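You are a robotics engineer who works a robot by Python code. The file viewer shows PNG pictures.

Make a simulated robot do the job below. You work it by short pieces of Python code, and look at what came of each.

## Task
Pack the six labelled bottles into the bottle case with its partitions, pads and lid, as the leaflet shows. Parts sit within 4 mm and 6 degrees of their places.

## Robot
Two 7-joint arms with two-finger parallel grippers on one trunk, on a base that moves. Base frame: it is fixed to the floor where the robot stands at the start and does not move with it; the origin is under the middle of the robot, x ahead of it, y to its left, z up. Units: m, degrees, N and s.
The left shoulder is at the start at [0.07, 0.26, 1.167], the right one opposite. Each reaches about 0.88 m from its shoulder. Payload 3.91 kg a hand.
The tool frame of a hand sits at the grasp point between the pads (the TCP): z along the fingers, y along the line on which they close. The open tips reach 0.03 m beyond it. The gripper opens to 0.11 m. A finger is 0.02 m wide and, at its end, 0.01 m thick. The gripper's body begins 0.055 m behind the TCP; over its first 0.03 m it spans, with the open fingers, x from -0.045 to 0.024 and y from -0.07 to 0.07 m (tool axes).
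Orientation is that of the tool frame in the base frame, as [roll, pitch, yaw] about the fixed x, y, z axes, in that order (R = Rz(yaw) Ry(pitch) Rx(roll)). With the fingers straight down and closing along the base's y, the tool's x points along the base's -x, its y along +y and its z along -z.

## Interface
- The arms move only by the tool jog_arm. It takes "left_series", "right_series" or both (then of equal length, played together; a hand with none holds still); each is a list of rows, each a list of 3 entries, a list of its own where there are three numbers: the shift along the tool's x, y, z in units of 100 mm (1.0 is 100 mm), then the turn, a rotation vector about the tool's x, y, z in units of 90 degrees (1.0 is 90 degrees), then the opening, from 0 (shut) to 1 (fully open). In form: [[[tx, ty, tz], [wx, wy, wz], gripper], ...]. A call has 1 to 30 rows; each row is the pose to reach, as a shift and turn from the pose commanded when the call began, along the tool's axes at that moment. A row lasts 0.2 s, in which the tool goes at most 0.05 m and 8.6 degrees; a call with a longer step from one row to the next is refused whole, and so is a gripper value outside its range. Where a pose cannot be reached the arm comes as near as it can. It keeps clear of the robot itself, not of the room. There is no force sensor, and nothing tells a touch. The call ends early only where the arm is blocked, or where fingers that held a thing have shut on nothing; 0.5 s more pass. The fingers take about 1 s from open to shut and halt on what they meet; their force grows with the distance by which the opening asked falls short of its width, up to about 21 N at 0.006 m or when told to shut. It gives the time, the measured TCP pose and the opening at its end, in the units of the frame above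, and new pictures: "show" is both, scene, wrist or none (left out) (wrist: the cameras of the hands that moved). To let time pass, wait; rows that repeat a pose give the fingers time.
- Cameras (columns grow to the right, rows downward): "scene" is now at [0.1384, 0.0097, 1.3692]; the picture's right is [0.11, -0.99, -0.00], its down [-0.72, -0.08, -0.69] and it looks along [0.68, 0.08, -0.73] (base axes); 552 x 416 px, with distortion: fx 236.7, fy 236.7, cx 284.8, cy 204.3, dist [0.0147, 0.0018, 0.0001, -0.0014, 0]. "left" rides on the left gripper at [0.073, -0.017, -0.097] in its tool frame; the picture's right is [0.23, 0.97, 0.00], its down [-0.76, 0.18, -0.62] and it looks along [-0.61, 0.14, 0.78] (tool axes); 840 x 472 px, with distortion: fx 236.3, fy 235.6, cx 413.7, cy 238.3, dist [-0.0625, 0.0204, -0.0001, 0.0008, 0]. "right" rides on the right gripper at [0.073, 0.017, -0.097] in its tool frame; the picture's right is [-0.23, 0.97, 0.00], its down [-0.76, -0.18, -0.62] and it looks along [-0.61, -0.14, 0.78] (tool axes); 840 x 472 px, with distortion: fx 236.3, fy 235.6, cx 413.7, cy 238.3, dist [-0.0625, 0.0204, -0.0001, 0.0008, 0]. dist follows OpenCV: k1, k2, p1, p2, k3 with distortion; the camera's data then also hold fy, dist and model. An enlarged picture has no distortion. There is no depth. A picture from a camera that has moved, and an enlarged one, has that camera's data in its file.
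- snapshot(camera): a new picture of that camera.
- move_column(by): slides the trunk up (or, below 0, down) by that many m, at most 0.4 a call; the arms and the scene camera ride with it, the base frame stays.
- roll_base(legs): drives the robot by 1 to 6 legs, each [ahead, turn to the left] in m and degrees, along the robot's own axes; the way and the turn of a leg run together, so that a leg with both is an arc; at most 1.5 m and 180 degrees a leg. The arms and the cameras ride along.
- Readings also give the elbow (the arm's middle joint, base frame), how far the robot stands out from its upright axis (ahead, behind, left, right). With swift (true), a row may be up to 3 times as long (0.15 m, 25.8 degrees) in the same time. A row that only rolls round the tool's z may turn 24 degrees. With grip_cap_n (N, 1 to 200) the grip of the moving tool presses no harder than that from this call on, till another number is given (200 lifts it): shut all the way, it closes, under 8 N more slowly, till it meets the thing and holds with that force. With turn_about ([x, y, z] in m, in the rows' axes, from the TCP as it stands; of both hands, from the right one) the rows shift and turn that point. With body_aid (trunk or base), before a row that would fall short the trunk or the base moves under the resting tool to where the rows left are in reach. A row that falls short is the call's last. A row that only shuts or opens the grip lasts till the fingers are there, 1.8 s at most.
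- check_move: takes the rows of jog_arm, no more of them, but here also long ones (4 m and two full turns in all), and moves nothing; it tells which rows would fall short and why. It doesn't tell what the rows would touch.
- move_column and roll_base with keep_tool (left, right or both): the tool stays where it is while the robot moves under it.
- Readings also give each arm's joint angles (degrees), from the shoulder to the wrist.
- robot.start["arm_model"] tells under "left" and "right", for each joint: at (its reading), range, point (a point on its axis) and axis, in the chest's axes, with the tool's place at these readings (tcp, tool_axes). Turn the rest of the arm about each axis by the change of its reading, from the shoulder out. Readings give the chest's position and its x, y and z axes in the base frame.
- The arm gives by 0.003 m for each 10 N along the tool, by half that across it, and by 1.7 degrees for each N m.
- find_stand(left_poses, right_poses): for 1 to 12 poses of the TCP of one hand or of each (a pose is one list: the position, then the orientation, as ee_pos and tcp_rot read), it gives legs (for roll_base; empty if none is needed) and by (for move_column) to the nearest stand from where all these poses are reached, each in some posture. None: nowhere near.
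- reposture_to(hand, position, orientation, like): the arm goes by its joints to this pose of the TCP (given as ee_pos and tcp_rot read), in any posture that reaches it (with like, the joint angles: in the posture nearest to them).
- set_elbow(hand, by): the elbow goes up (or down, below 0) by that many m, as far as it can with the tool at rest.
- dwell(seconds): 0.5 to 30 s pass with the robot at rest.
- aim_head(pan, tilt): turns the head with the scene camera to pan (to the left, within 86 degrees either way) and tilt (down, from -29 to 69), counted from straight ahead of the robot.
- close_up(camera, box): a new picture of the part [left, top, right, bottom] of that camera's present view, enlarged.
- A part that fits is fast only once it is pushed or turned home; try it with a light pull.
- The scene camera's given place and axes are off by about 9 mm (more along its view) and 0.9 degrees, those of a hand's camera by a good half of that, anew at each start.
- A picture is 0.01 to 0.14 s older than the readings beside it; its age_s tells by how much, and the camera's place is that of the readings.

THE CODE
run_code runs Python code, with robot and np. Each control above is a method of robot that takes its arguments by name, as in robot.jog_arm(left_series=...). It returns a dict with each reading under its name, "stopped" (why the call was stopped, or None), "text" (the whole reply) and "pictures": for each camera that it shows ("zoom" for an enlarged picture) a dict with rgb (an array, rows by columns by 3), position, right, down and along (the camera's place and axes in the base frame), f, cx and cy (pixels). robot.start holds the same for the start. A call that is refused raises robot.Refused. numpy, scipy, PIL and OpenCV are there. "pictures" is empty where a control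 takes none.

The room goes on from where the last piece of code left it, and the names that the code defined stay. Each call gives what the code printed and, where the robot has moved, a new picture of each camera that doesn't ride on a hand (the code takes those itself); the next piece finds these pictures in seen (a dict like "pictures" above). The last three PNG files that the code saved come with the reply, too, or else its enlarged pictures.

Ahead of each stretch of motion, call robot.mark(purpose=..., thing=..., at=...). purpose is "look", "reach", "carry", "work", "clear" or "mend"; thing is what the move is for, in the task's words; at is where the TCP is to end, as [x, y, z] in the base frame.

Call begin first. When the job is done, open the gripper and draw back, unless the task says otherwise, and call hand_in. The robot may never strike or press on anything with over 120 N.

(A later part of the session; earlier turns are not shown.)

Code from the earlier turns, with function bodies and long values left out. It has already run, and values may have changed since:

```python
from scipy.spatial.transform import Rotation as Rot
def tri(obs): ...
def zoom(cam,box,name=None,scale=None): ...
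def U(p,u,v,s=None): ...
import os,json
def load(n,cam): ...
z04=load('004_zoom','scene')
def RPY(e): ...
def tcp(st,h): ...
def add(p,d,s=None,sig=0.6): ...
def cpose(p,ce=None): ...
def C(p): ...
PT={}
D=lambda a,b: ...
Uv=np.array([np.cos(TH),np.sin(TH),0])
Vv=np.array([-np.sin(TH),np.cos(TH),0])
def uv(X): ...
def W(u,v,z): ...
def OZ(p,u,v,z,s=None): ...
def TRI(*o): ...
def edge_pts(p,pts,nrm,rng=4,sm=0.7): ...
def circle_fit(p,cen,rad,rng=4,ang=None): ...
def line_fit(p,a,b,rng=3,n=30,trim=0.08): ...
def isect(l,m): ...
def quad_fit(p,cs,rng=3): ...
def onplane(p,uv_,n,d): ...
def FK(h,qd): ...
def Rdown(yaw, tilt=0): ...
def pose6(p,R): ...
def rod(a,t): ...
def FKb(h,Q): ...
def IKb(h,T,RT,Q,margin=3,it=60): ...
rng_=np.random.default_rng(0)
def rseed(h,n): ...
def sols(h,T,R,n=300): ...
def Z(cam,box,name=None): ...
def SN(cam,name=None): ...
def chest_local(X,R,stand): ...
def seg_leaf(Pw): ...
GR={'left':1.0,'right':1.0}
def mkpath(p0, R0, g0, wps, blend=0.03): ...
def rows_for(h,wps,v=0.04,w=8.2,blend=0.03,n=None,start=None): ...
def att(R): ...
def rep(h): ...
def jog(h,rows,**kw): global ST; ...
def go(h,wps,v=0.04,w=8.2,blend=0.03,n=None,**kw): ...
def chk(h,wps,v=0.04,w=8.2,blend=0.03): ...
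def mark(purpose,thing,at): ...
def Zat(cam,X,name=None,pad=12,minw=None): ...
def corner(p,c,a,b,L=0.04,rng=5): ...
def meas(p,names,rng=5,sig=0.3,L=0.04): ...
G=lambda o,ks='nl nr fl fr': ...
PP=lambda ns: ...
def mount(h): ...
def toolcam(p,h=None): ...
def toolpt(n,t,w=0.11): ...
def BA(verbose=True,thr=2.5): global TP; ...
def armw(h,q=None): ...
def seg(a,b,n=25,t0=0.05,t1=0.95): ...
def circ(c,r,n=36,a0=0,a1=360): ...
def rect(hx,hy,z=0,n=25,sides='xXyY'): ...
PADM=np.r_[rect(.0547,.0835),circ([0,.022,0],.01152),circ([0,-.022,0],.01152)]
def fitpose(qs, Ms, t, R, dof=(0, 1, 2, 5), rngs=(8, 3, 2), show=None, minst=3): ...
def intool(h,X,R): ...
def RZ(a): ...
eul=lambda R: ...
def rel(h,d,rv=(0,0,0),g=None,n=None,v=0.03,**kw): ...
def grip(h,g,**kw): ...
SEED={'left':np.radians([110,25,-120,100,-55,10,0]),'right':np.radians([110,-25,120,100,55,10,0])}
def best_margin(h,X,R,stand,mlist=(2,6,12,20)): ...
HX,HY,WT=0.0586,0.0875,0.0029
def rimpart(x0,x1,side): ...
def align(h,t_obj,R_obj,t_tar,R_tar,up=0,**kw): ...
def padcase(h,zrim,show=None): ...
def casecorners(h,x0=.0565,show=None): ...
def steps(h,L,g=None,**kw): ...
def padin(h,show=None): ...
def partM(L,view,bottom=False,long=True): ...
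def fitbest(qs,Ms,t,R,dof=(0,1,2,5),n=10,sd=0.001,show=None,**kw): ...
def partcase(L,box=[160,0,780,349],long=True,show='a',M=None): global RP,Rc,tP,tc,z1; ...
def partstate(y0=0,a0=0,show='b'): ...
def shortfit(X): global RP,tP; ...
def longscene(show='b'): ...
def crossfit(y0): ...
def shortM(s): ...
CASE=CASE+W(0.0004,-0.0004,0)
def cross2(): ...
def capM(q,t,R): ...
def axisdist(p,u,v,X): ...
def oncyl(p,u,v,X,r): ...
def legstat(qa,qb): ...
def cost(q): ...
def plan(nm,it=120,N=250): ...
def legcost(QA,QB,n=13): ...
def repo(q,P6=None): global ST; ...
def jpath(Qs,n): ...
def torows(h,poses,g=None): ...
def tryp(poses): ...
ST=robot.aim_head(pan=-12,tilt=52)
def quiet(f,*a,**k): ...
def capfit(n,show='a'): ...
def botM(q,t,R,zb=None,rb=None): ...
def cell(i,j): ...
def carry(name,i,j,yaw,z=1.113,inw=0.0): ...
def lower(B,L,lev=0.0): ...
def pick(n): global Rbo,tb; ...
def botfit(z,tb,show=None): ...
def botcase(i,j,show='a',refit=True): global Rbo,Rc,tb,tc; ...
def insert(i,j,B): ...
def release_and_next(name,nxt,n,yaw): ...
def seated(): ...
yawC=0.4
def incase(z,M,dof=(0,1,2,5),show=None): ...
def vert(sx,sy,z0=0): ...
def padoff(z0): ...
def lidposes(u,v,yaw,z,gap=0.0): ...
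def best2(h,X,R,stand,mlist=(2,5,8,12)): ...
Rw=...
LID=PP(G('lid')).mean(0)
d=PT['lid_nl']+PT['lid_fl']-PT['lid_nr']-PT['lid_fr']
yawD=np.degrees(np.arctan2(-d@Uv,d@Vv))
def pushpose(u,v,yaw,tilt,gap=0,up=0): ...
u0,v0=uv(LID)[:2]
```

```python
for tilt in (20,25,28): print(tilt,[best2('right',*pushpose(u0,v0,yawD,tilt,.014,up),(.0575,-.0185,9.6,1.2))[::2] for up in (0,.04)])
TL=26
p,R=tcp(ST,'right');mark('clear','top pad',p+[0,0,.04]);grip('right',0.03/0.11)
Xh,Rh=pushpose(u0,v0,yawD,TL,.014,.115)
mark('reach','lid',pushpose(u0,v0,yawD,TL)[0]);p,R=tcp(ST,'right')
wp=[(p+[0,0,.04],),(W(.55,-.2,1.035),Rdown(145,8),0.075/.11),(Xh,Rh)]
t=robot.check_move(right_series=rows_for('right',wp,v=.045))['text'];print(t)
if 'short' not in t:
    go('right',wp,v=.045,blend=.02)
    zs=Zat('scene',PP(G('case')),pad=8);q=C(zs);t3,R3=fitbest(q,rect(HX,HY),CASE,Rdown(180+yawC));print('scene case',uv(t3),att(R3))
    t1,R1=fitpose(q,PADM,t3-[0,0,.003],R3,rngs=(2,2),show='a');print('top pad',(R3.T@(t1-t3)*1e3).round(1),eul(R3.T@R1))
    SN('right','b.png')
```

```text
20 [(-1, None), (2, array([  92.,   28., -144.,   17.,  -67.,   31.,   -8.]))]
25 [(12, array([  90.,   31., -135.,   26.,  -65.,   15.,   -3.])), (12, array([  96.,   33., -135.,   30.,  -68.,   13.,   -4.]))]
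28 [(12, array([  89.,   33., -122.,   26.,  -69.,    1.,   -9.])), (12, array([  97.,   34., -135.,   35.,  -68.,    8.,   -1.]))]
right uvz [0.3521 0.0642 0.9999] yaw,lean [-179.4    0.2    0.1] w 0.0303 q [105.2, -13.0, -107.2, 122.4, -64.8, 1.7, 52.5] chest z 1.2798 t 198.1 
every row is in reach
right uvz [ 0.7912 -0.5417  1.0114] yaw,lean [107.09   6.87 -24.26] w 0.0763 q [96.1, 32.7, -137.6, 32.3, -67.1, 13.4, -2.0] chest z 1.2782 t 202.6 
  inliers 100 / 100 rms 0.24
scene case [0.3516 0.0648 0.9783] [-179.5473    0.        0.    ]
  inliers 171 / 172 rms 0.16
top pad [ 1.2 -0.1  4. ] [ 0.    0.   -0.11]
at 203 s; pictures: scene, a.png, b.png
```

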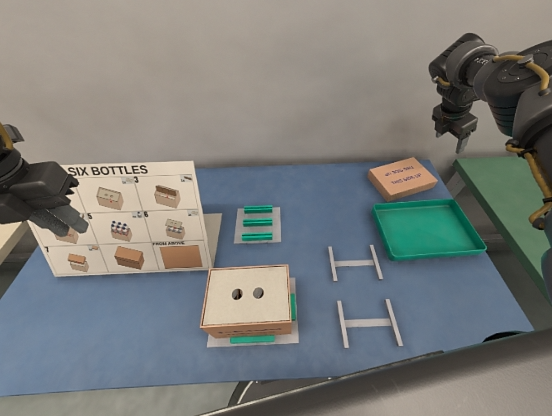

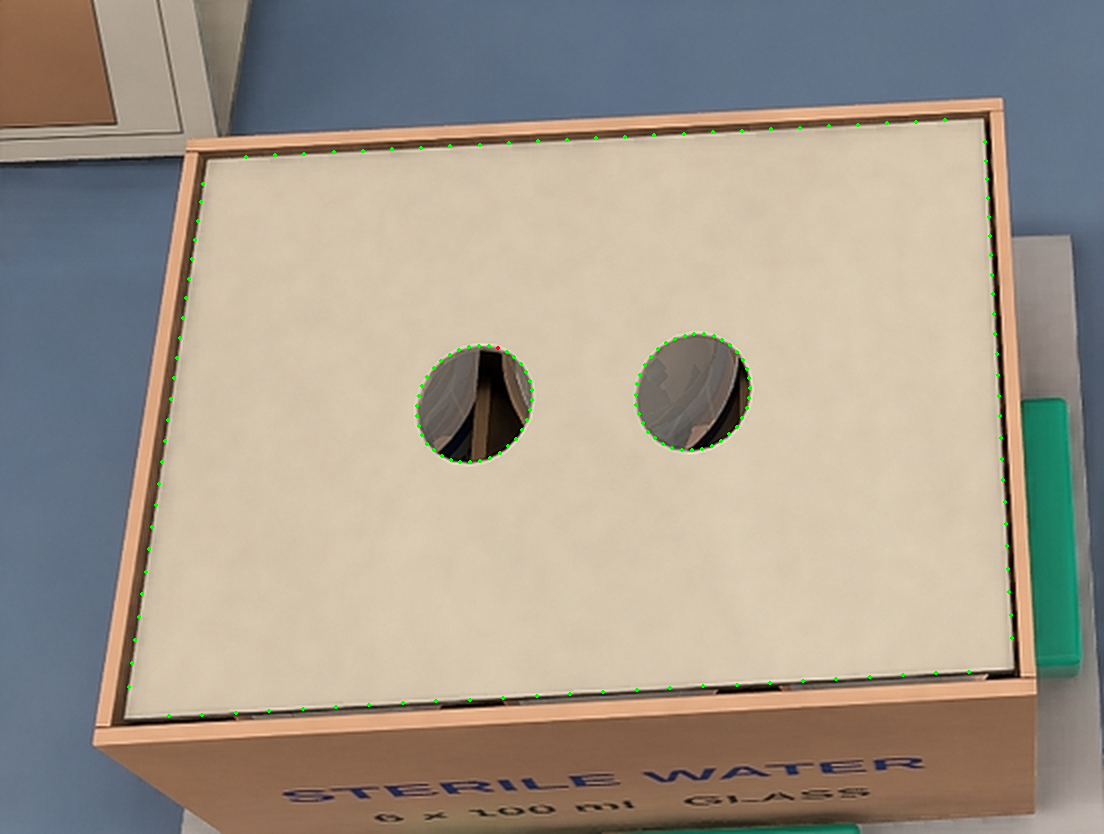

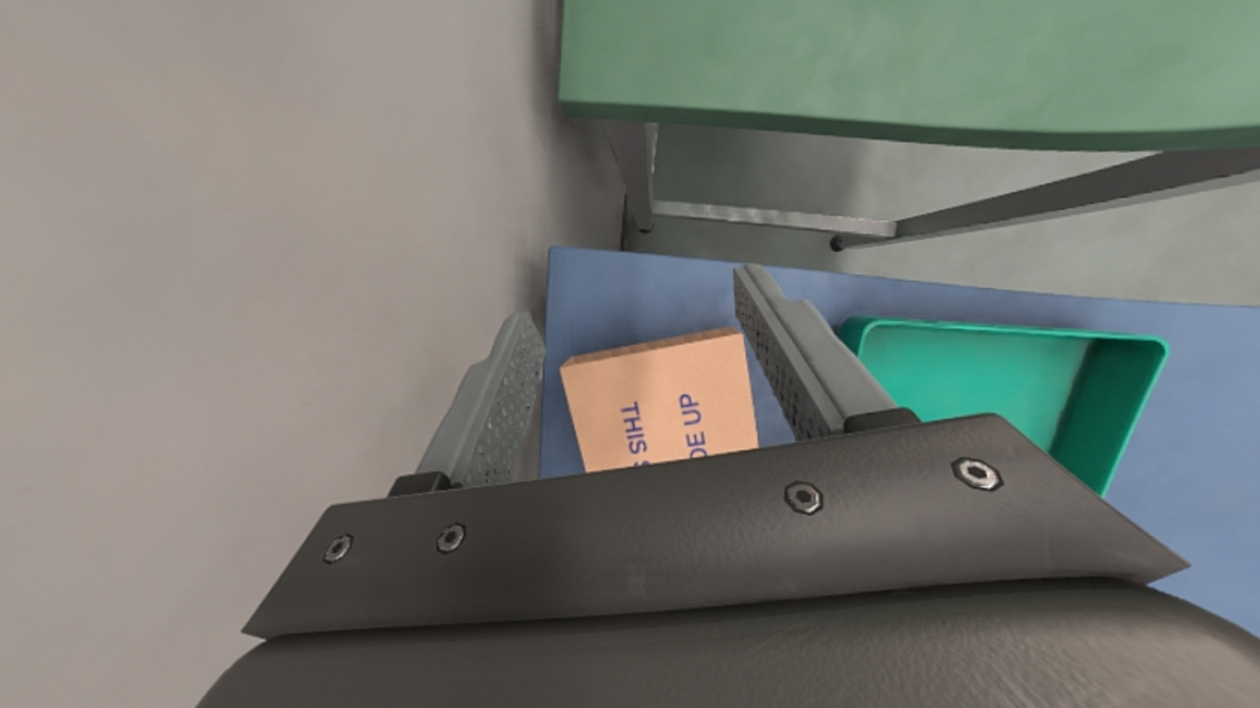

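```python
ST=robot.move_column(by=-0.08);rep('right')
wp=[pushpose(u0,v0,yawD,TL,.011,0),pushpose(u0,v0,yawD,TL,0,0),pushpose(u0-.002,v0+.06,yawD,21),pushpose(.70,-.20,17,4),pushpose(.667,-.125,17,0,0,-.0015)]
t=robot.check_move(right_series=rows_for('right',wp,v=.02,blend=.01))['text'];print(t)
if 'short' not in t:
    mark('work','lid',wp[-1][0])
    go('right',wp,v=.02,blend=.01)
    LIDM=rect(.063,.092)
    zs=Zat('scene',[W(.56,-.24,.86),W(.77,0,.86),W(.56,0,.86),W(.77,-.24,.9)],'a.png',pad=5);SN('right','b.png')
```

```text
right uvz [ 0.7901 -0.5421  0.9318] yaw,lean [107.14   6.99 -24.32] w 0.0763 q [95.6, 32.9, -135.2, 31.7, -67.9, 11.6, -3.2] chest z 1.1983 t 204.2 
every row is in reach
right uvz [ 0.6978 -0.2216  0.8886] yaw,lean [106.9    0.15  -0.16] w 0.0763 q [97.2, 30.9, -115.0, 78.6, -70.1, 9.9, 40.8] chest z 1.1983 t 208.7
at 209 s; pictures: scene, a.png, b.png
```

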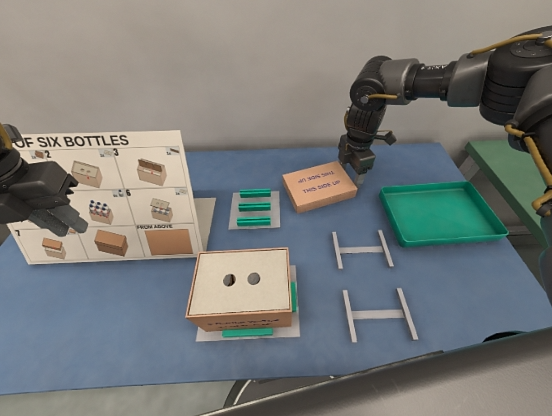

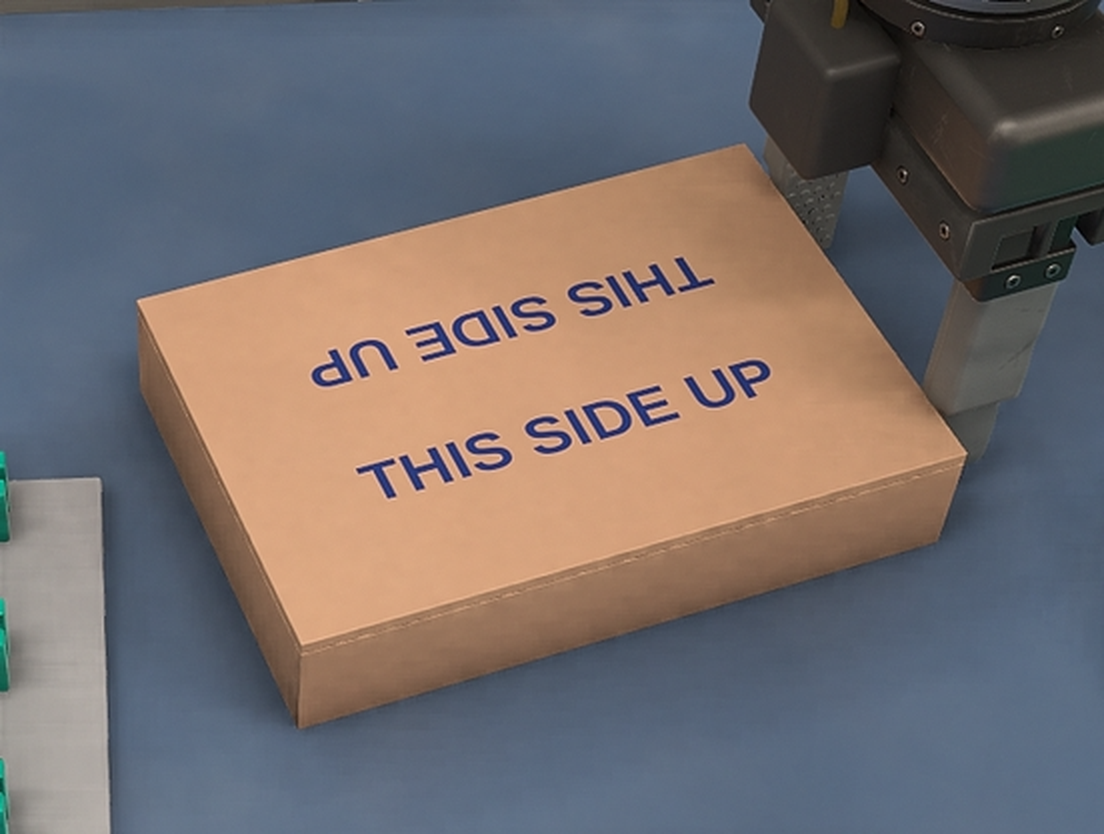

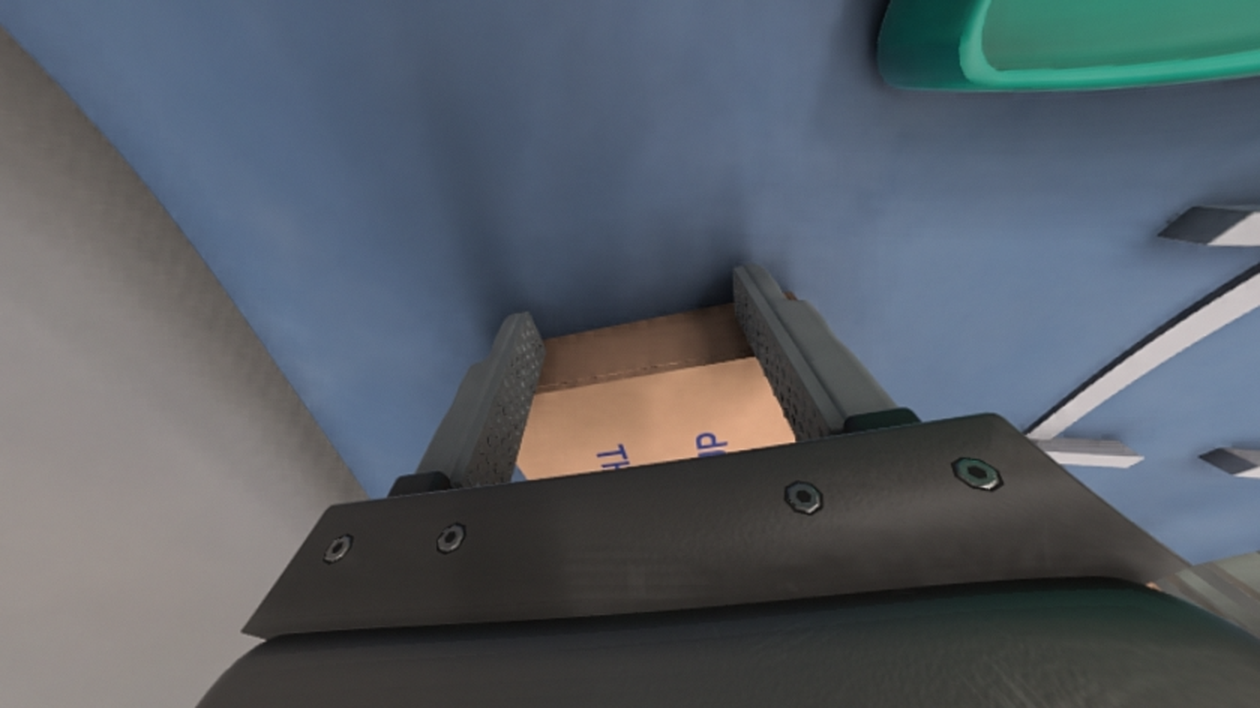

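```python
def lidM(sides='x',vs=((-1,-1),(-1,1))):
    return np.concatenate([rect(.063,.092),rect(.063,.092,.035,sides=sides)]+[seg([a*.063,b*.092,0],[a*.063,b*.092,.035],8) for a,b in vs])
tl,Rl=fitbest(C(zs),lidM('xy'),W(.667,-.124,.8855),Rdown(197),sd=.002);print(uv(tl),att(Rl))
mark('reach','lid',lidposes(*uv(tl)[:2],17,.889)[0][1])
ST=robot.roll_base(legs=[[0,-7.5]],keep_tool='right');print(ST['robot x, y, heading'],ST['stopped']);rep('right');rep('left')
zs=Zat('scene',[W(.56,-.24,.86),W(.77,0,.86),W(.56,0,.86),W(.77,-.24,.9)],pad=5)
tl,Rl=fitbest(C(zs),lidM('xy'),tl,Rl,sd=.002,n=16,show='a');print(uv(tl),att(Rl));yl=att(Rl)[0]+180
XL=lidposes(*uv(tl)[:2],yl,.889,.012)[0][1]
wp=[(W(.47,.06,1.05),Rdown(225),0.075/.11),(XL+[0,0,.07],Rdown(270+yl)),(XL+[0,0,.002],)]
print(uv(XL),robot.check_move(left_series=rows_for('left',wp))['text'])
```

```text
inliers 166 / 166 rms 0.25
[ 0.668  -0.1239  0.8862] [-163.1299    0.        0.    ]
[0.0583, 0.0011, 19.6] None
right uvz [ 0.6981 -0.222   0.8887] yaw,lean [107.     0.07   0.12] w 0.0763 q [95.7, 17.8, -115.1, 65.8, -70.4, 14.4, 34.5] chest z 1.1983 t 210.8 
left uvz [0.4745 0.2987 1.0706] yaw,lean [-177.7   -0.1   -0.1] w 0.0202 q [130.9, 44.0, -118.3, 126.4, -74.4, 23.8, -11.3] chest z 1.1983 t 210.8 
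  inliers 166 / 166 rms 0.24
[ 0.6681 -0.1231  0.8861] [-163.1153    0.        0.    ]
[ 0.6351 -0.0142  0.889 ] every row is in reach
at 211 s; pictures: scene, a.png
```

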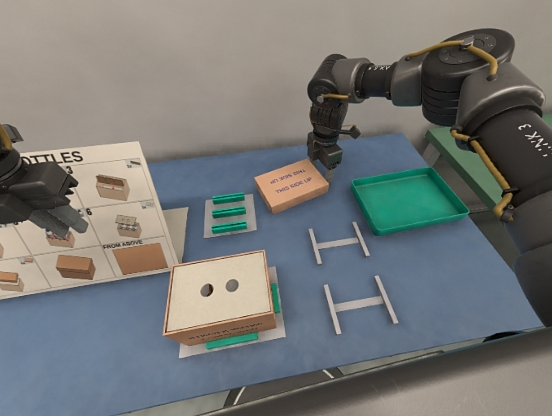

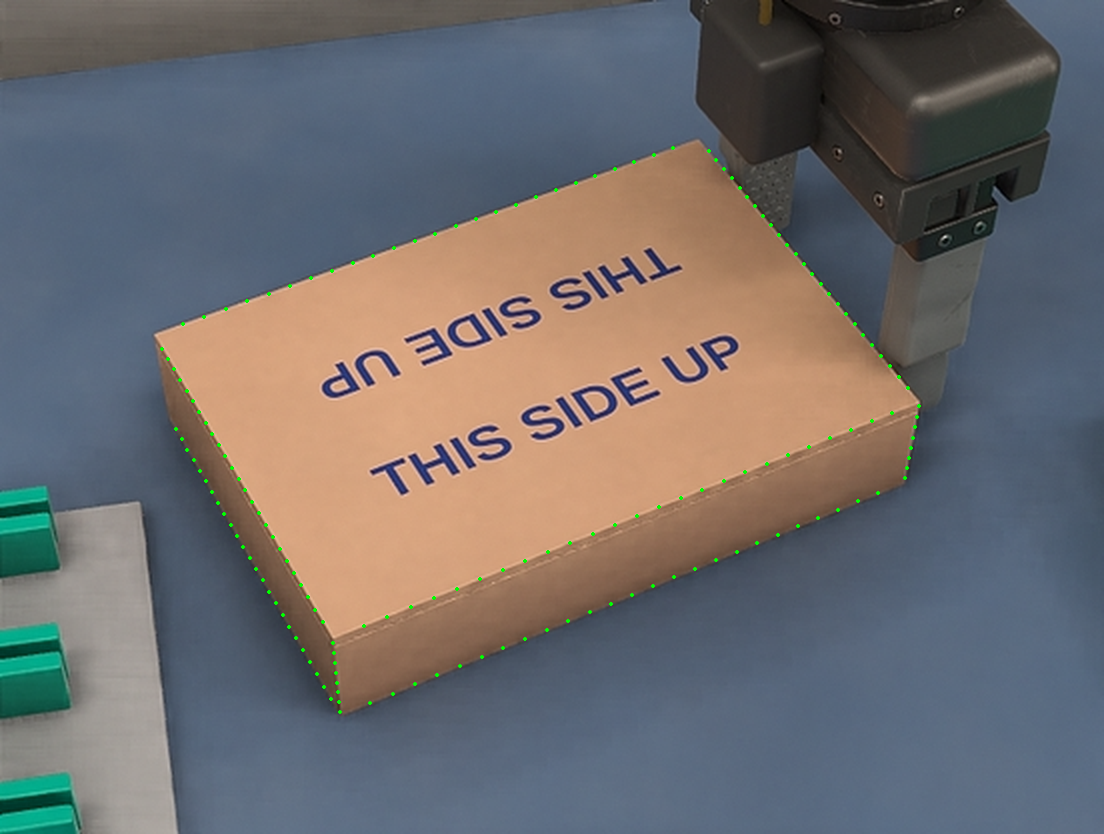

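```python
XL=lidposes(*uv(tl)[:2],yl,.889,.010)[0][1]
go('left',[(W(.47,.06,1.05),Rdown(225),0.075/.11),(XL+[0,0,.07],Rdown(270+yl)),(XL+[0,0,.003],)])
def lidhand(h,X,RX,show=None):
    z=Z(h,[280,140,580,330]);q=toolcam(z);t,R=intool(h,X,RX);s=1 if h=='right' else -1
    M=np.r_[seg([-.036,s*.092,0],[.036,s*.092,0],30),seg([-.036,s*.092,.035],[.036,s*.092,.035],30)]
    t,R=fitbest(q,M,t,R,dof=(1,2,5),sd=.0015,show=show,minst=1.5);print(h,'lid end in tool',((t+R@[0,s*.092,0])*1e3).round(1),eul(R));return t,R
zs=Zat('scene',[W(.56,-.24,.86),W(.77,0,.86),W(.56,0,.86),W(.77,-.24,.9)],pad=5)
tl,Rl=fitbest(C(zs),lidM('xy'),tl,Rl,sd=.002,n=10,show='c');print(uv(tl),att(Rl))
for h in ('left','right'): print(h,'by readings',intool(h,tl,Rl)[0])
a=lidhand('left',tl,Rl,'a');b=lidhand('right',tl,Rl,'b')
```

```text
left uvz [ 0.6352 -0.0168  0.8931] yaw,lean [-73.     0.1    0.03] w 0.075 q [98.4, -11.2, -120.6, 61.9, -64.5, 22.0, 90.8] chest z 1.199 t 214.6 
  inliers 125 / 139 rms 0.25
[ 0.6679 -0.123   0.8861] [-163.0981    0.        0.    ]
left by readings [-0.1112  0.0003  0.007 ]
right by readings [-0.1046  0.0001  0.004 ]
  inliers 60 / 60 rms 0.18
left lid end in tool [-17.9   0.5   5.9] [-0.   -0.1  90.18]
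  inliers 56 / 60 rms 0.26
right lid end in tool [-10.4   0.1   2.1] [ -0.2   -0.2  -89.95]
at 215 s; pictures: scene, c.png, a.png, b.png
```

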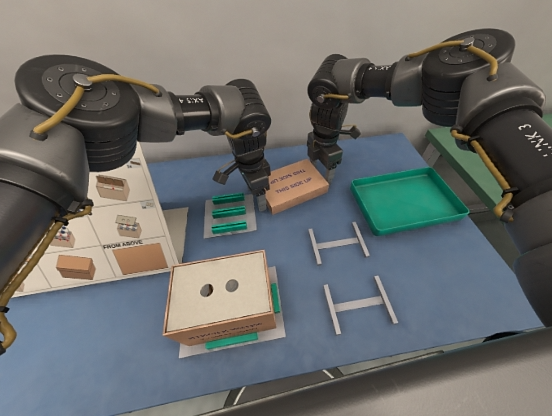

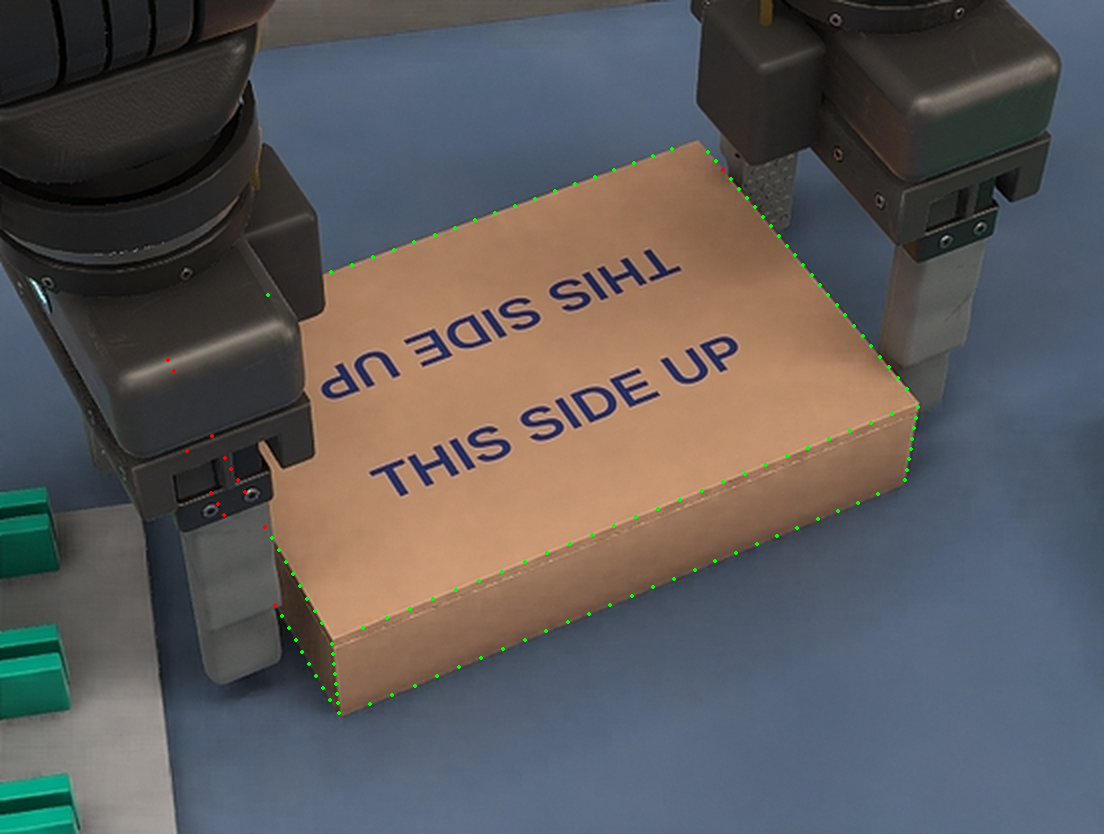

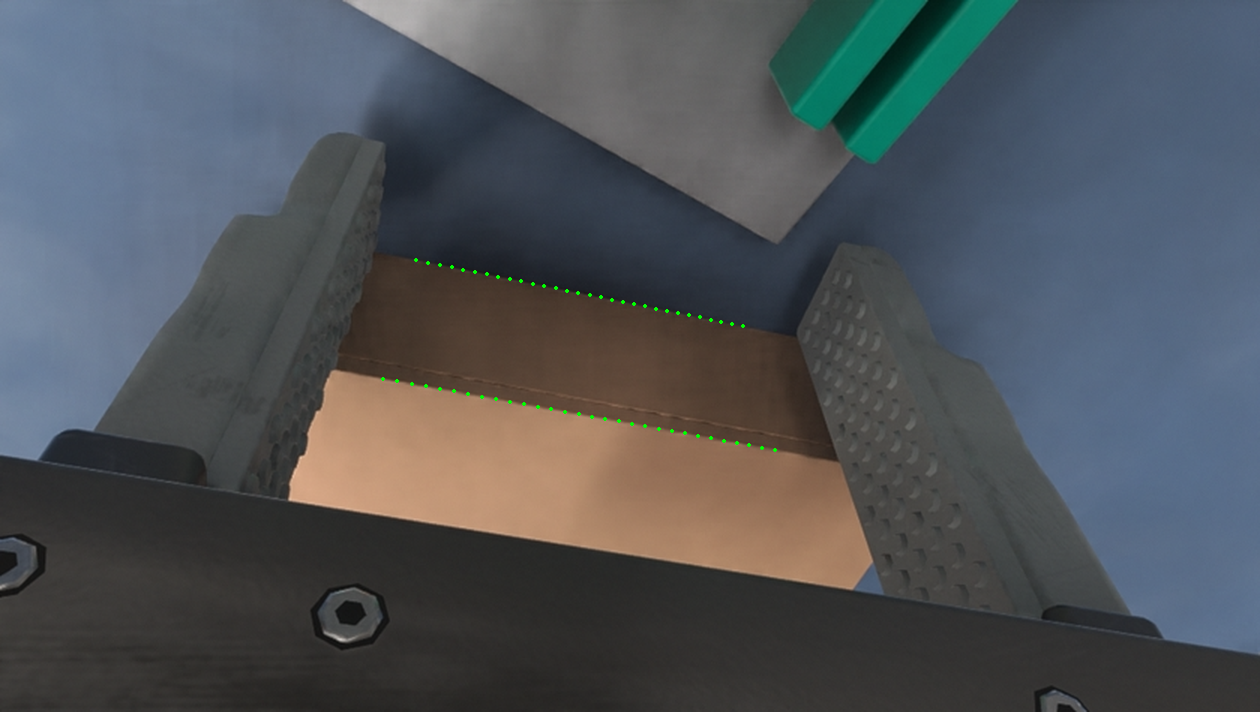

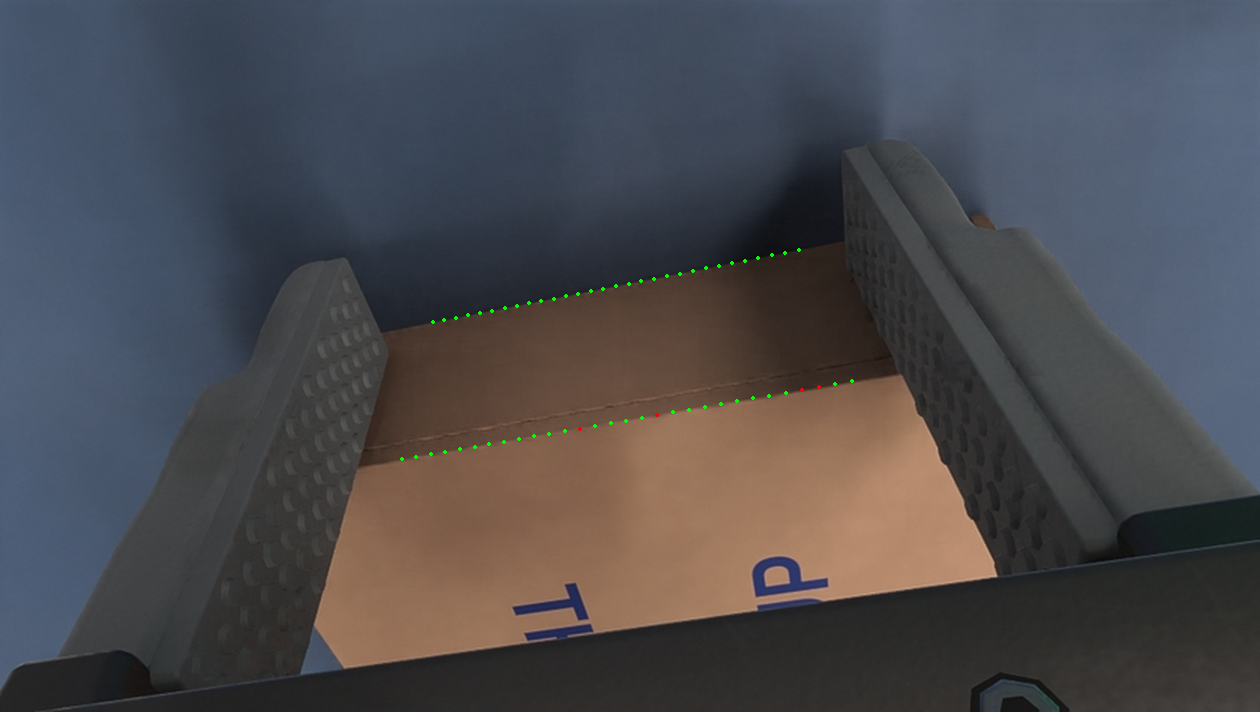

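```python
CM={h:list(tcp(ST,h)) for h in ('left','right')}
CM['left'][1]=Rdown(-73.05);CM['right'][1]=Rdown(107.0)
def both(Lr,Rr,**kw):
    global ST
    ST=robot.jog_arm(left_series=Lr,right_series=Rr,**kw)
    for h,r in (('left',Lr[-1]),('right',Rr[-1])):
        CM[h]=[CM[h][0]+CM[h][1]@np.array(r[0])/10,CM[h][1]@Rot.from_rotvec(np.array(r[1])*90,degrees=True).as_matrix()];GR[h]=r[2];rep(h)
    print('span',np.linalg.norm(tcp(ST,'left')[0]-tcp(ST,'right')[0]))
def mm(h,L): return [[[float(x)/100 for x in r[:3]],[float(x)/90 for x in (r[3:6] if len(r)>3 else (0,0,0))],GR[h]] for r in L]
both(mm('left',[(-3,.2,2.5),(-7,.4,3.8),(-9.5,.4,3.8),(-11.2,.4,3.8)]),mm('right',[(0,0,0),(-.3,0,0),(-2,0,0),(-3.7,0,0)]))
mark('carry','lid',lidposes(.352,.065,0,.984)[1][1])
ST=robot.move_column(by=0.03);rep('left');rep('right')
for h in CM: CM[h][0]=CM[h][0]+[0,0,.03]
tl=tl+[0,0,.03]
a=lidhand('left',tl,Rl,'a');b=lidhand('right',tl,Rl,'b')
```

```text
left uvz [ 0.6382 -0.0247  0.8886] yaw,lean [-73.2    0.07   0.12] w 0.0751 q [97.7, -13.2, -121.6, 58.4, -64.6, 23.3, 89.6] chest z 1.199 t 215.7 
right uvz [ 0.6979 -0.2208  0.8871] yaw,lean [106.8    0.29   0.09] w 0.0763 q [95.6, 17.7, -115.0, 66.1, -70.5, 14.0, 35.0] chest z 1.199 t 215.7 
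span 0.20501187770468327
left uvz [ 0.6388 -0.0264  0.9185] yaw,lean [-73.    -0.15   0.16] w 0.0751 q [98.1, -13.3, -122.7, 59.0, -63.3, 24.0, 90.7] chest z 1.228 t 216.8 
right uvz [ 0.7002 -0.2209  0.9185] yaw,lean [106.9    0.1    0.03] w 0.0763 q [95.5, 17.6, -114.8, 66.0, -70.7, 13.9, 34.7] chest z 1.228 t 216.8 
  inliers 56 / 60 rms 0.2
left lid end in tool [-9.4 -0.7  3.2] [-0.2   0.1  89.84]
  inliers 51 / 60 rms 0.18
right lid end in tool [-8.7  2.6  1.7] [ -0.    -0.1  -89.88]
at 217 s; pictures: scene, a.png, b.png
```

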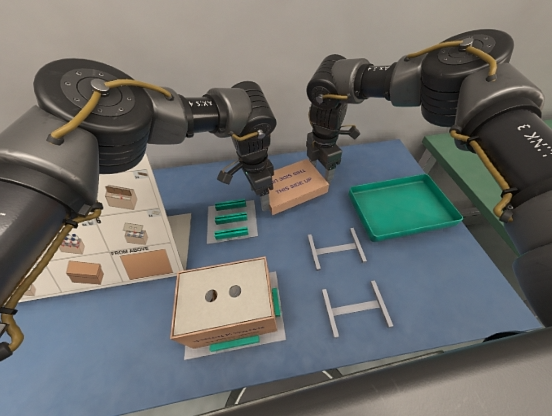

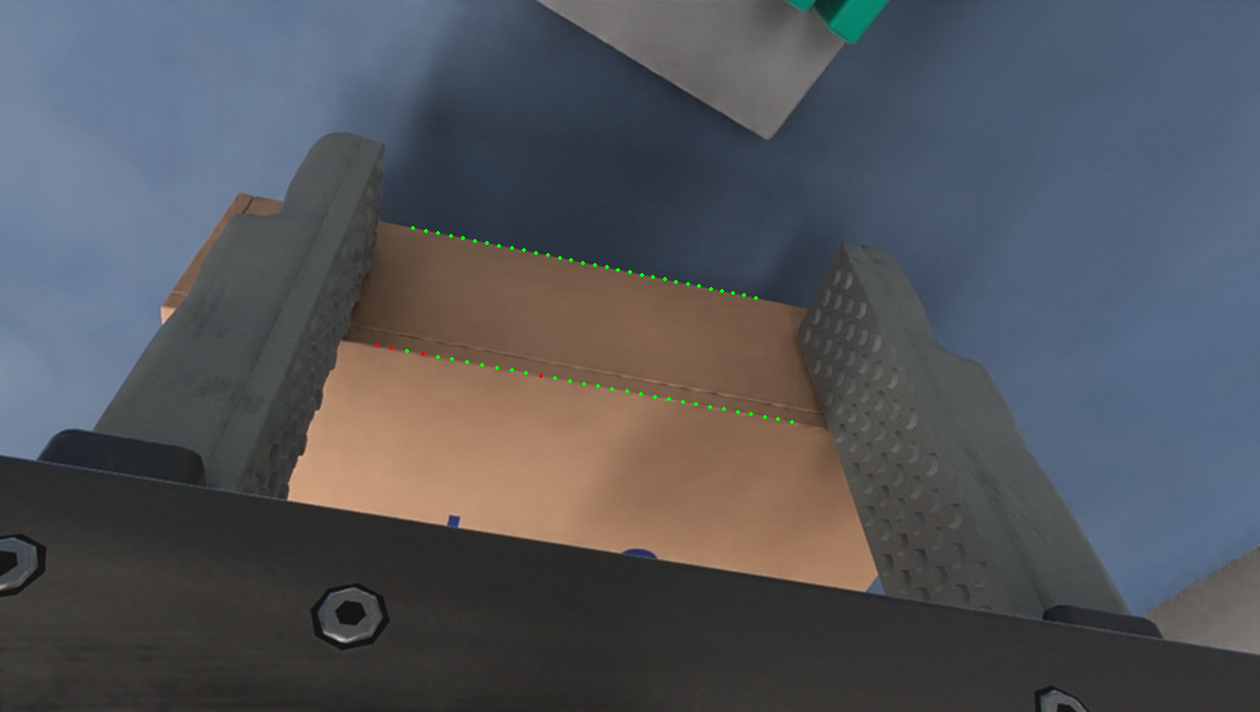

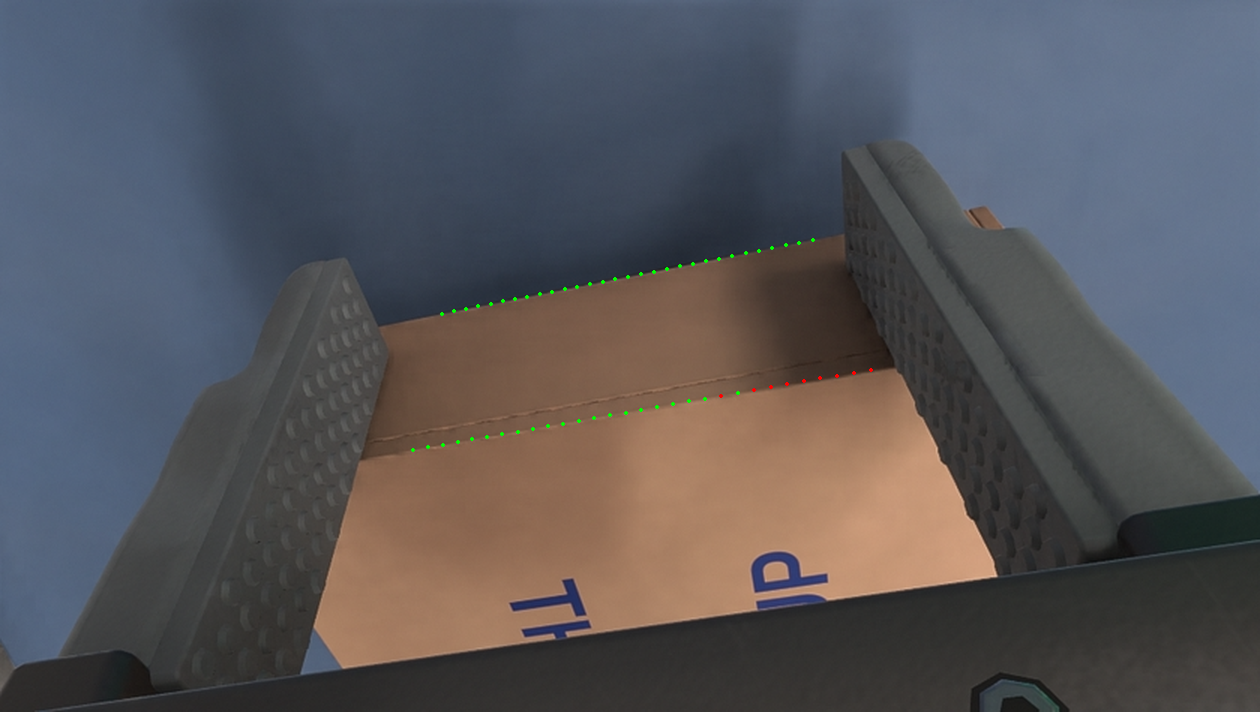

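```python
print(CM, GR)
rep('left'); rep('right')
a=SN('scene','s.png'); b=SN('left','l.png'); c=SN('right','r.png')
```

```text
{'left': [array([0.6175, 0.166 , 0.9193]), array([[-0.5657,  0.8246,  0.    ],
       [ 0.8246,  0.5657,  0.    ],
       [ 0.    ,  0.    , -1.    ]])], 'right': [array([0.7312, 0.0003, 0.9197]), array([[ 0.5664, -0.8241,  0.    ],
       [-0.8241, -0.5664,  0.    ],
       [ 0.    ,  0.    , -1.    ]])]} {'left': 0.6818181818181818, 'right': 0.6818181818181818}
left uvz [ 0.6388 -0.0264  0.9185] yaw,lean [-73.    -0.15   0.16] w 0.0751 q [98.1, -13.3, -122.7, 59.0, -63.3, 24.0, 90.7] chest z 1.228 t 216.8 
right uvz [ 0.7002 -0.2209  0.9185] yaw,lean [106.9    0.1    0.03] w 0.0763 q [95.5, 17.6, -114.8, 66.0, -70.7, 13.9, 34.7] chest z 1.228 t 216.8
at 217 s; pictures: s.png, l.png, r.png
```

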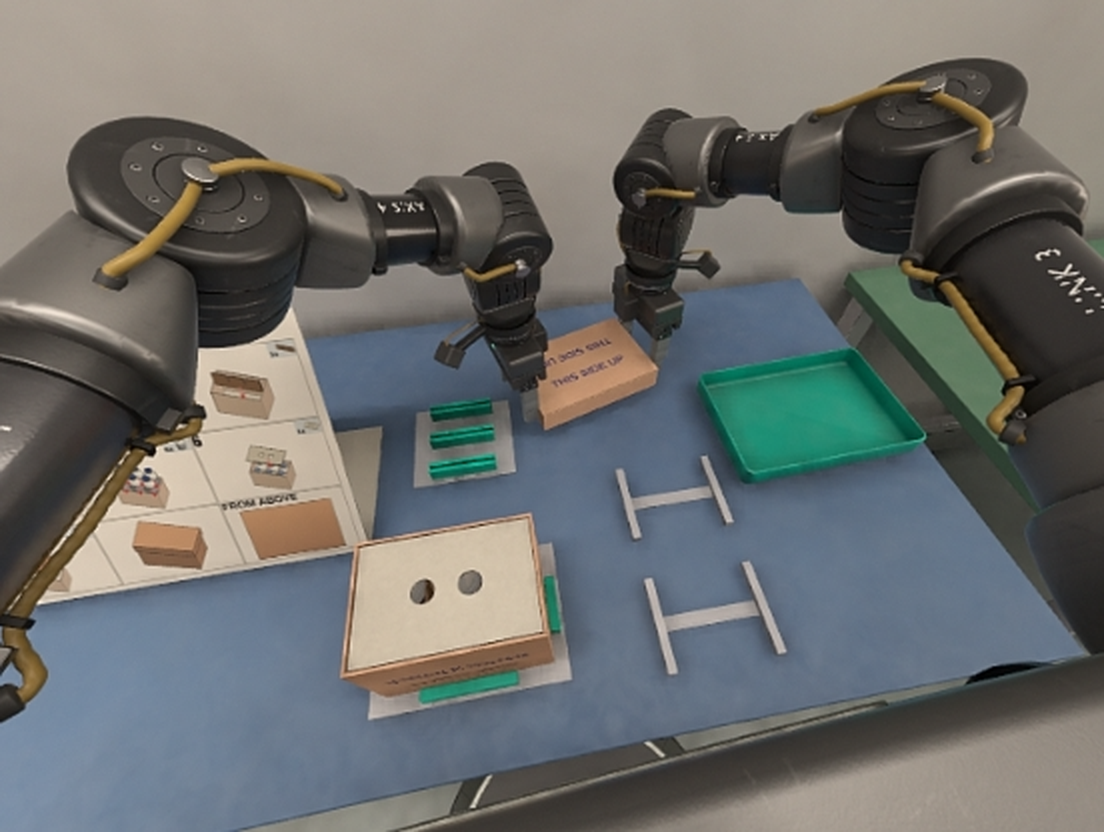

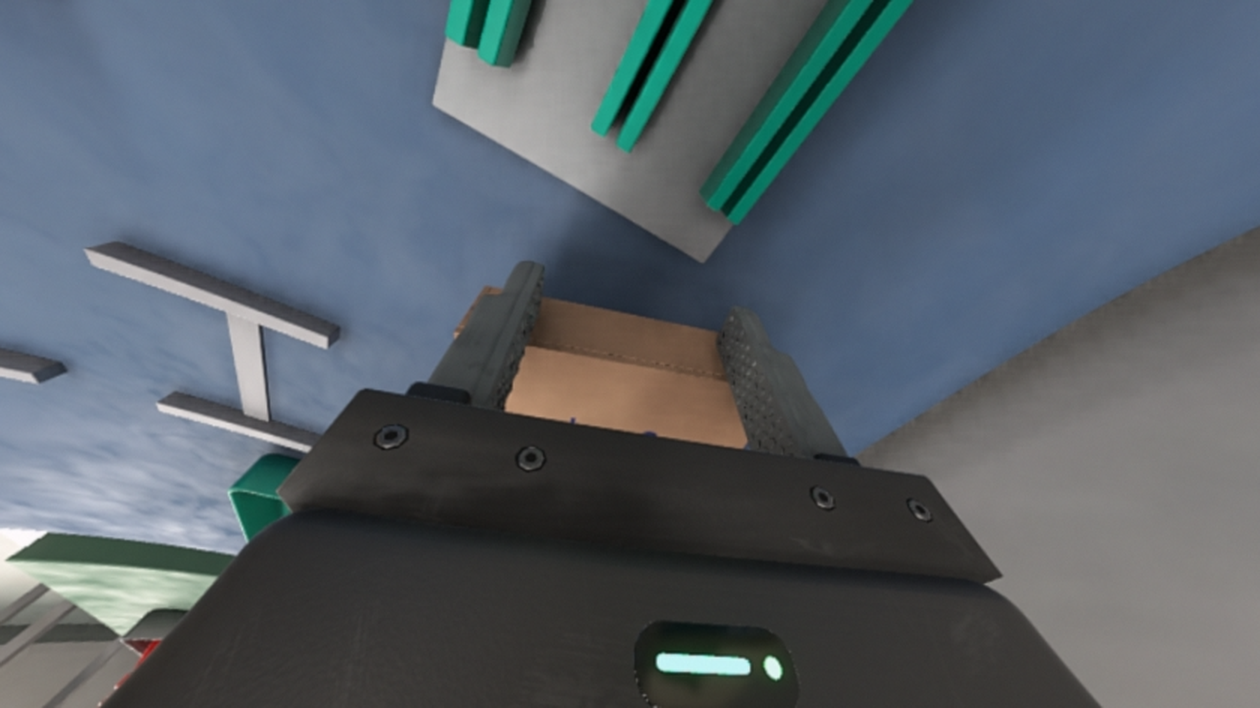

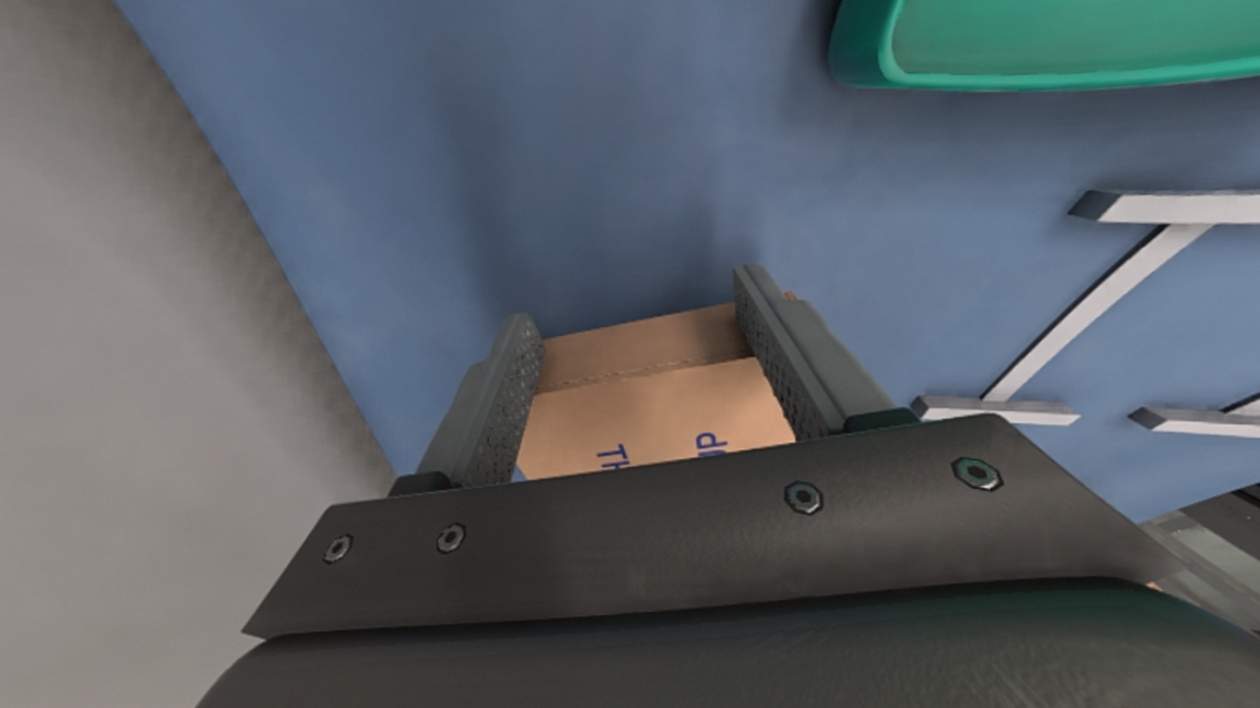

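```python
def rigid(d,dyaw=0,n=20,sq=0.0,zf=None,rv=None,ramp=4):
    # d: shift in uvz of the mid point of both hands; dyaw about it; sq: extra squeeze per hand (m)
    c0=(CM['left'][0]+CM['right'][0])/2
    D=W(d[0],d[1],0)-W(0,0,0)
    sp=np.minimum(1,np.minimum(np.arange(n)+1,n-np.arange(n))/ramp);f=np.cumsum(sp)/sp.sum()
    out={}
    for h in ('left','right'):
        p0,R0=CM[h];rows=[]
        for s in f:
            Q=RZ(dyaw*s)
            if rv is not None: Q=Rot.from_rotvec(np.array(rv)*s,degrees=True).as_matrix()@Q
            p=c0+D*s+np.array([0,0,d[2]*(zf(s) if zf else s)])+Q@(p0-c0-R0[:,0]*sq*min(1,s*3));R=Q@R0
            rows.append([[float(x) for x in R0.T@(p-p0)*10],[float(x) for x in Rot.from_matrix(R0.T@R).as_rotvec(degrees=True)/90],GR[h]])
        out[h]=rows
    return out['left'],out['right']
def mid(): return uv((CM['left'][0]+CM['right'][0])/2), uv((tcp(ST,'left')[0]+tcp(ST,'right')[0])/2)
print(mid())
L,R_=rigid([0.50-0.669,-0.025+0.123,0.010],-16.45,n=20,sq=0.0005)
print(robot.check_move(left_series=L,right_series=R_)['text'])
for (u,v,yw,z,cz) in [(.669,-.123,16.9,.9185,1.228),(.585,-.074,8,.924,1.228),(.5,-.025,.45,.929,1.228),(.52,-.04,4,.929,1.228),(.43,.02,.45,1.06,1.42),(.352,.065,.45,1.03,1.42),(.352,.065,.45,.985,1.42)]:
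    print(u,v,[ (h,best2(h,X,Rdown(y),(.0575,-.0185,2,cz))) for h,X,y in lidposes(u,v,yw,z)])
print({k:v for k,v in ST.items() if k not in('pictures','text')})
print([ (j['range']) for j in robot.start['arm_model']['left']['joints']] if 'joints' in robot.start['arm_model']['left'] else robot.start['arm_model']['left'])
```

```text
(array([ 0.6681, -0.1235,  0.9195]), array([ 0.6695, -0.1236,  0.9185]))
every row is in reach
0.669 -0.123 [('left', (8, 0.169, array([  94.,  -12., -114.,   55.,  -72.,   17.,   84.]))), ('right', (12, 0.401, array([  99.,   16., -123.,   68.,  -64.,   19.,   39.])))]
0.585 -0.074 [('left', (12, 0.159, array([ 102.,   -0., -119.,   89.,  -61.,   12.,   96.]))), ('right', (12, 0.36, array([  98.,   21., -112.,   96.,  -70.,    6.,   68.])))]
0.5 -0.025 [('left', (12, 0.157, array([  98.,   11., -108.,  111.,  -72.,    1.,   97.]))), ('right', (12, 0.331, array([ 105.,   14., -120.,  117.,  -60.,    2.,  101.])))]
0.52 -0.04 [('left', (12, 0.159, array([  98.,    8., -109.,  106.,  -71.,    3.,   99.]))), ('right', (12, 0.338, array([  98.,   20., -110.,  111.,  -72.,    1.,   89.])))]
0.43 0.02 [('left', (12, 0.237, array([  94.,   14., -119.,  125.,  -65.,  -12.,  105.]))), ('right', (12, 0.351, array([  93.,    6., -116.,  121.,  -66.,  -10.,  113.])))]
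0.352 0.065 [('left', (5, 0.282, array([  91.,   14., -131.,  138.,  -59.,  -28.,  114.]))), ('right', (12, 0.358, array([  85.,   -6., -115.,  123.,  -72.,  -18.,  129.])))]
0.352 0.065 [('left', (12, 0.253, array([  83.,   16., -129.,  131.,  -61.,  -31.,  107.]))), ('right', (12, 0.341, array([  85.,   -9., -126.,  118.,  -60.,  -21.,  125.])))]
{'stopped': None, 't': 216.8, 'left_ee_pos': [0.6172, 0.1669, 0.9185], 'left_tcp_rot': [-179.9, -0.2, 124.5], 'left_gripper_width': 0.0751, 'left_joint angles': [98.1, -13.3, -122.7, 59.0, -63.3, 24.0, 90.7], 'left_elbow': [0.4184, 0.2853, 1.2603], 'right_ee_pos': [0.7342, -0.0001, 0.9185], 'right_tcp_rot': [-179.9, 0.0, -55.6], 'right_gripper_width': 0.0763, 'right_joint angles': [95.5, 17.6, -114.8, 66.0, -70.7, 13.9, 34.7], 'right_elbow': [0.5922, -0.1798, 1.2517], 'trunk travel left (down, up)': [-0.738, 0.202], 'robot x, y, heading': [0.0583, 0.0011, 19.7], 'stands out': [0.694, 0.284, 0.328, 0.431], 'chest position': [0.061, 0.0002, 1.228], 'chest axes': [[0.9423, 0.3346, -0.0009], [-0.3346, 0.9423, 0.0003], [0.0009, 0.0, 1.0]], 'head pan, tilt': [-12.1, 52.0]}
{'at': [139.89, 6.18, -143.77, 61.4, -83.65, 63.25, 123.38], 'range': [[-66.0, 170.0], [-23.0, 147.0], [-147.0, 147.0], [2.0, 144.0], [-84.0, 84.0], [-115.0, 115.0], [-172.0, 172.0]], 'point': [[0.0698, 0.1879, 0.0001], [0.0698, 0.2602, 0.0001], [0.1425, 0.2725, 0.0864], [0.3326, 0.2828, 0.2732], [0.5454, 0.1867, 0.2894], [0.5835, 0.2445, 0.2545], [0.5836, 0.2445, 0.1995]], 'axis': [[0.0, -1.0, 0.0001], [-0.7649, 0.0001, 0.6442], [-0.6404, -0.1078, -0.7604], [0.3961, 0.8019, -0.4472], [-0.2473, -0.3759, -0.893], [-0.835, 0.5502, -0.0003], [-0.0003, 0.0001, 1.0]], 'slides': [False, False, False, False, False, False, False], 'tcp': [0.5836, 0.2445, 0.0645], 'tool_axes':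 [[-1.0, 0.0, -0.0003], [0.0, 1.0, -0.0001], [0.0003, -0.0001, -1.0]]}
at 217 s; pictures: scene
```

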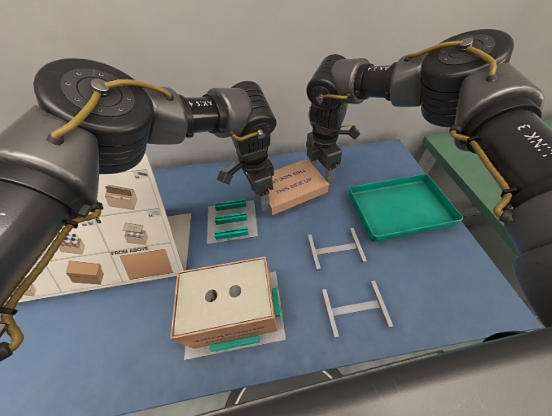

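```python
mark('carry','lid',W(0.352,0.065,0.983))
L,R_=rigid([0.52-0.669,-0.038+0.123,0.010],-16.5,n=20,sq=0.0005)
both(L,R_)
print(mid())
tl=W(*mid()[1])+[0,0,-.0025];Rl=Rdown(180.45)
lidhand('left',tl,Rl,'a');lidhand('right',tl,Rl,'b')
s=SN('scene','s.png')
```

```text
left uvz [0.5191 0.0637 0.9293] yaw,lean [-89.6   0.1   0.5] w 0.075 q [103.5, 6.1, -117.2, 106.0, -62.3, 6.1, 96.5] chest z 1.2273 t 221.3 
right uvz [ 0.5206 -0.1396  0.9286] yaw,lean [90.5  0.3  0. ] w 0.0765 q [98.6, 19.4, -110.2, 113.3, -71.0, 0.6, 94.2] chest z 1.2273 t 221.3 
span 0.20328012691849637
(array([ 0.5191, -0.0385,  0.9295]), array([ 0.5198, -0.038 ,  0.9289]))
  inliers 56 / 60 rms 0.25
left lid end in tool [-9.1 -0.   2.8] [-0.5  -0.1  89.95]
  inliers 48 / 60 rms 0.14
right lid end in tool [-8.1 -0.4  0.5] [  0.    -0.3  -90.19]
at 221 s; pictures: scene, a.png, b.png, s.png
```

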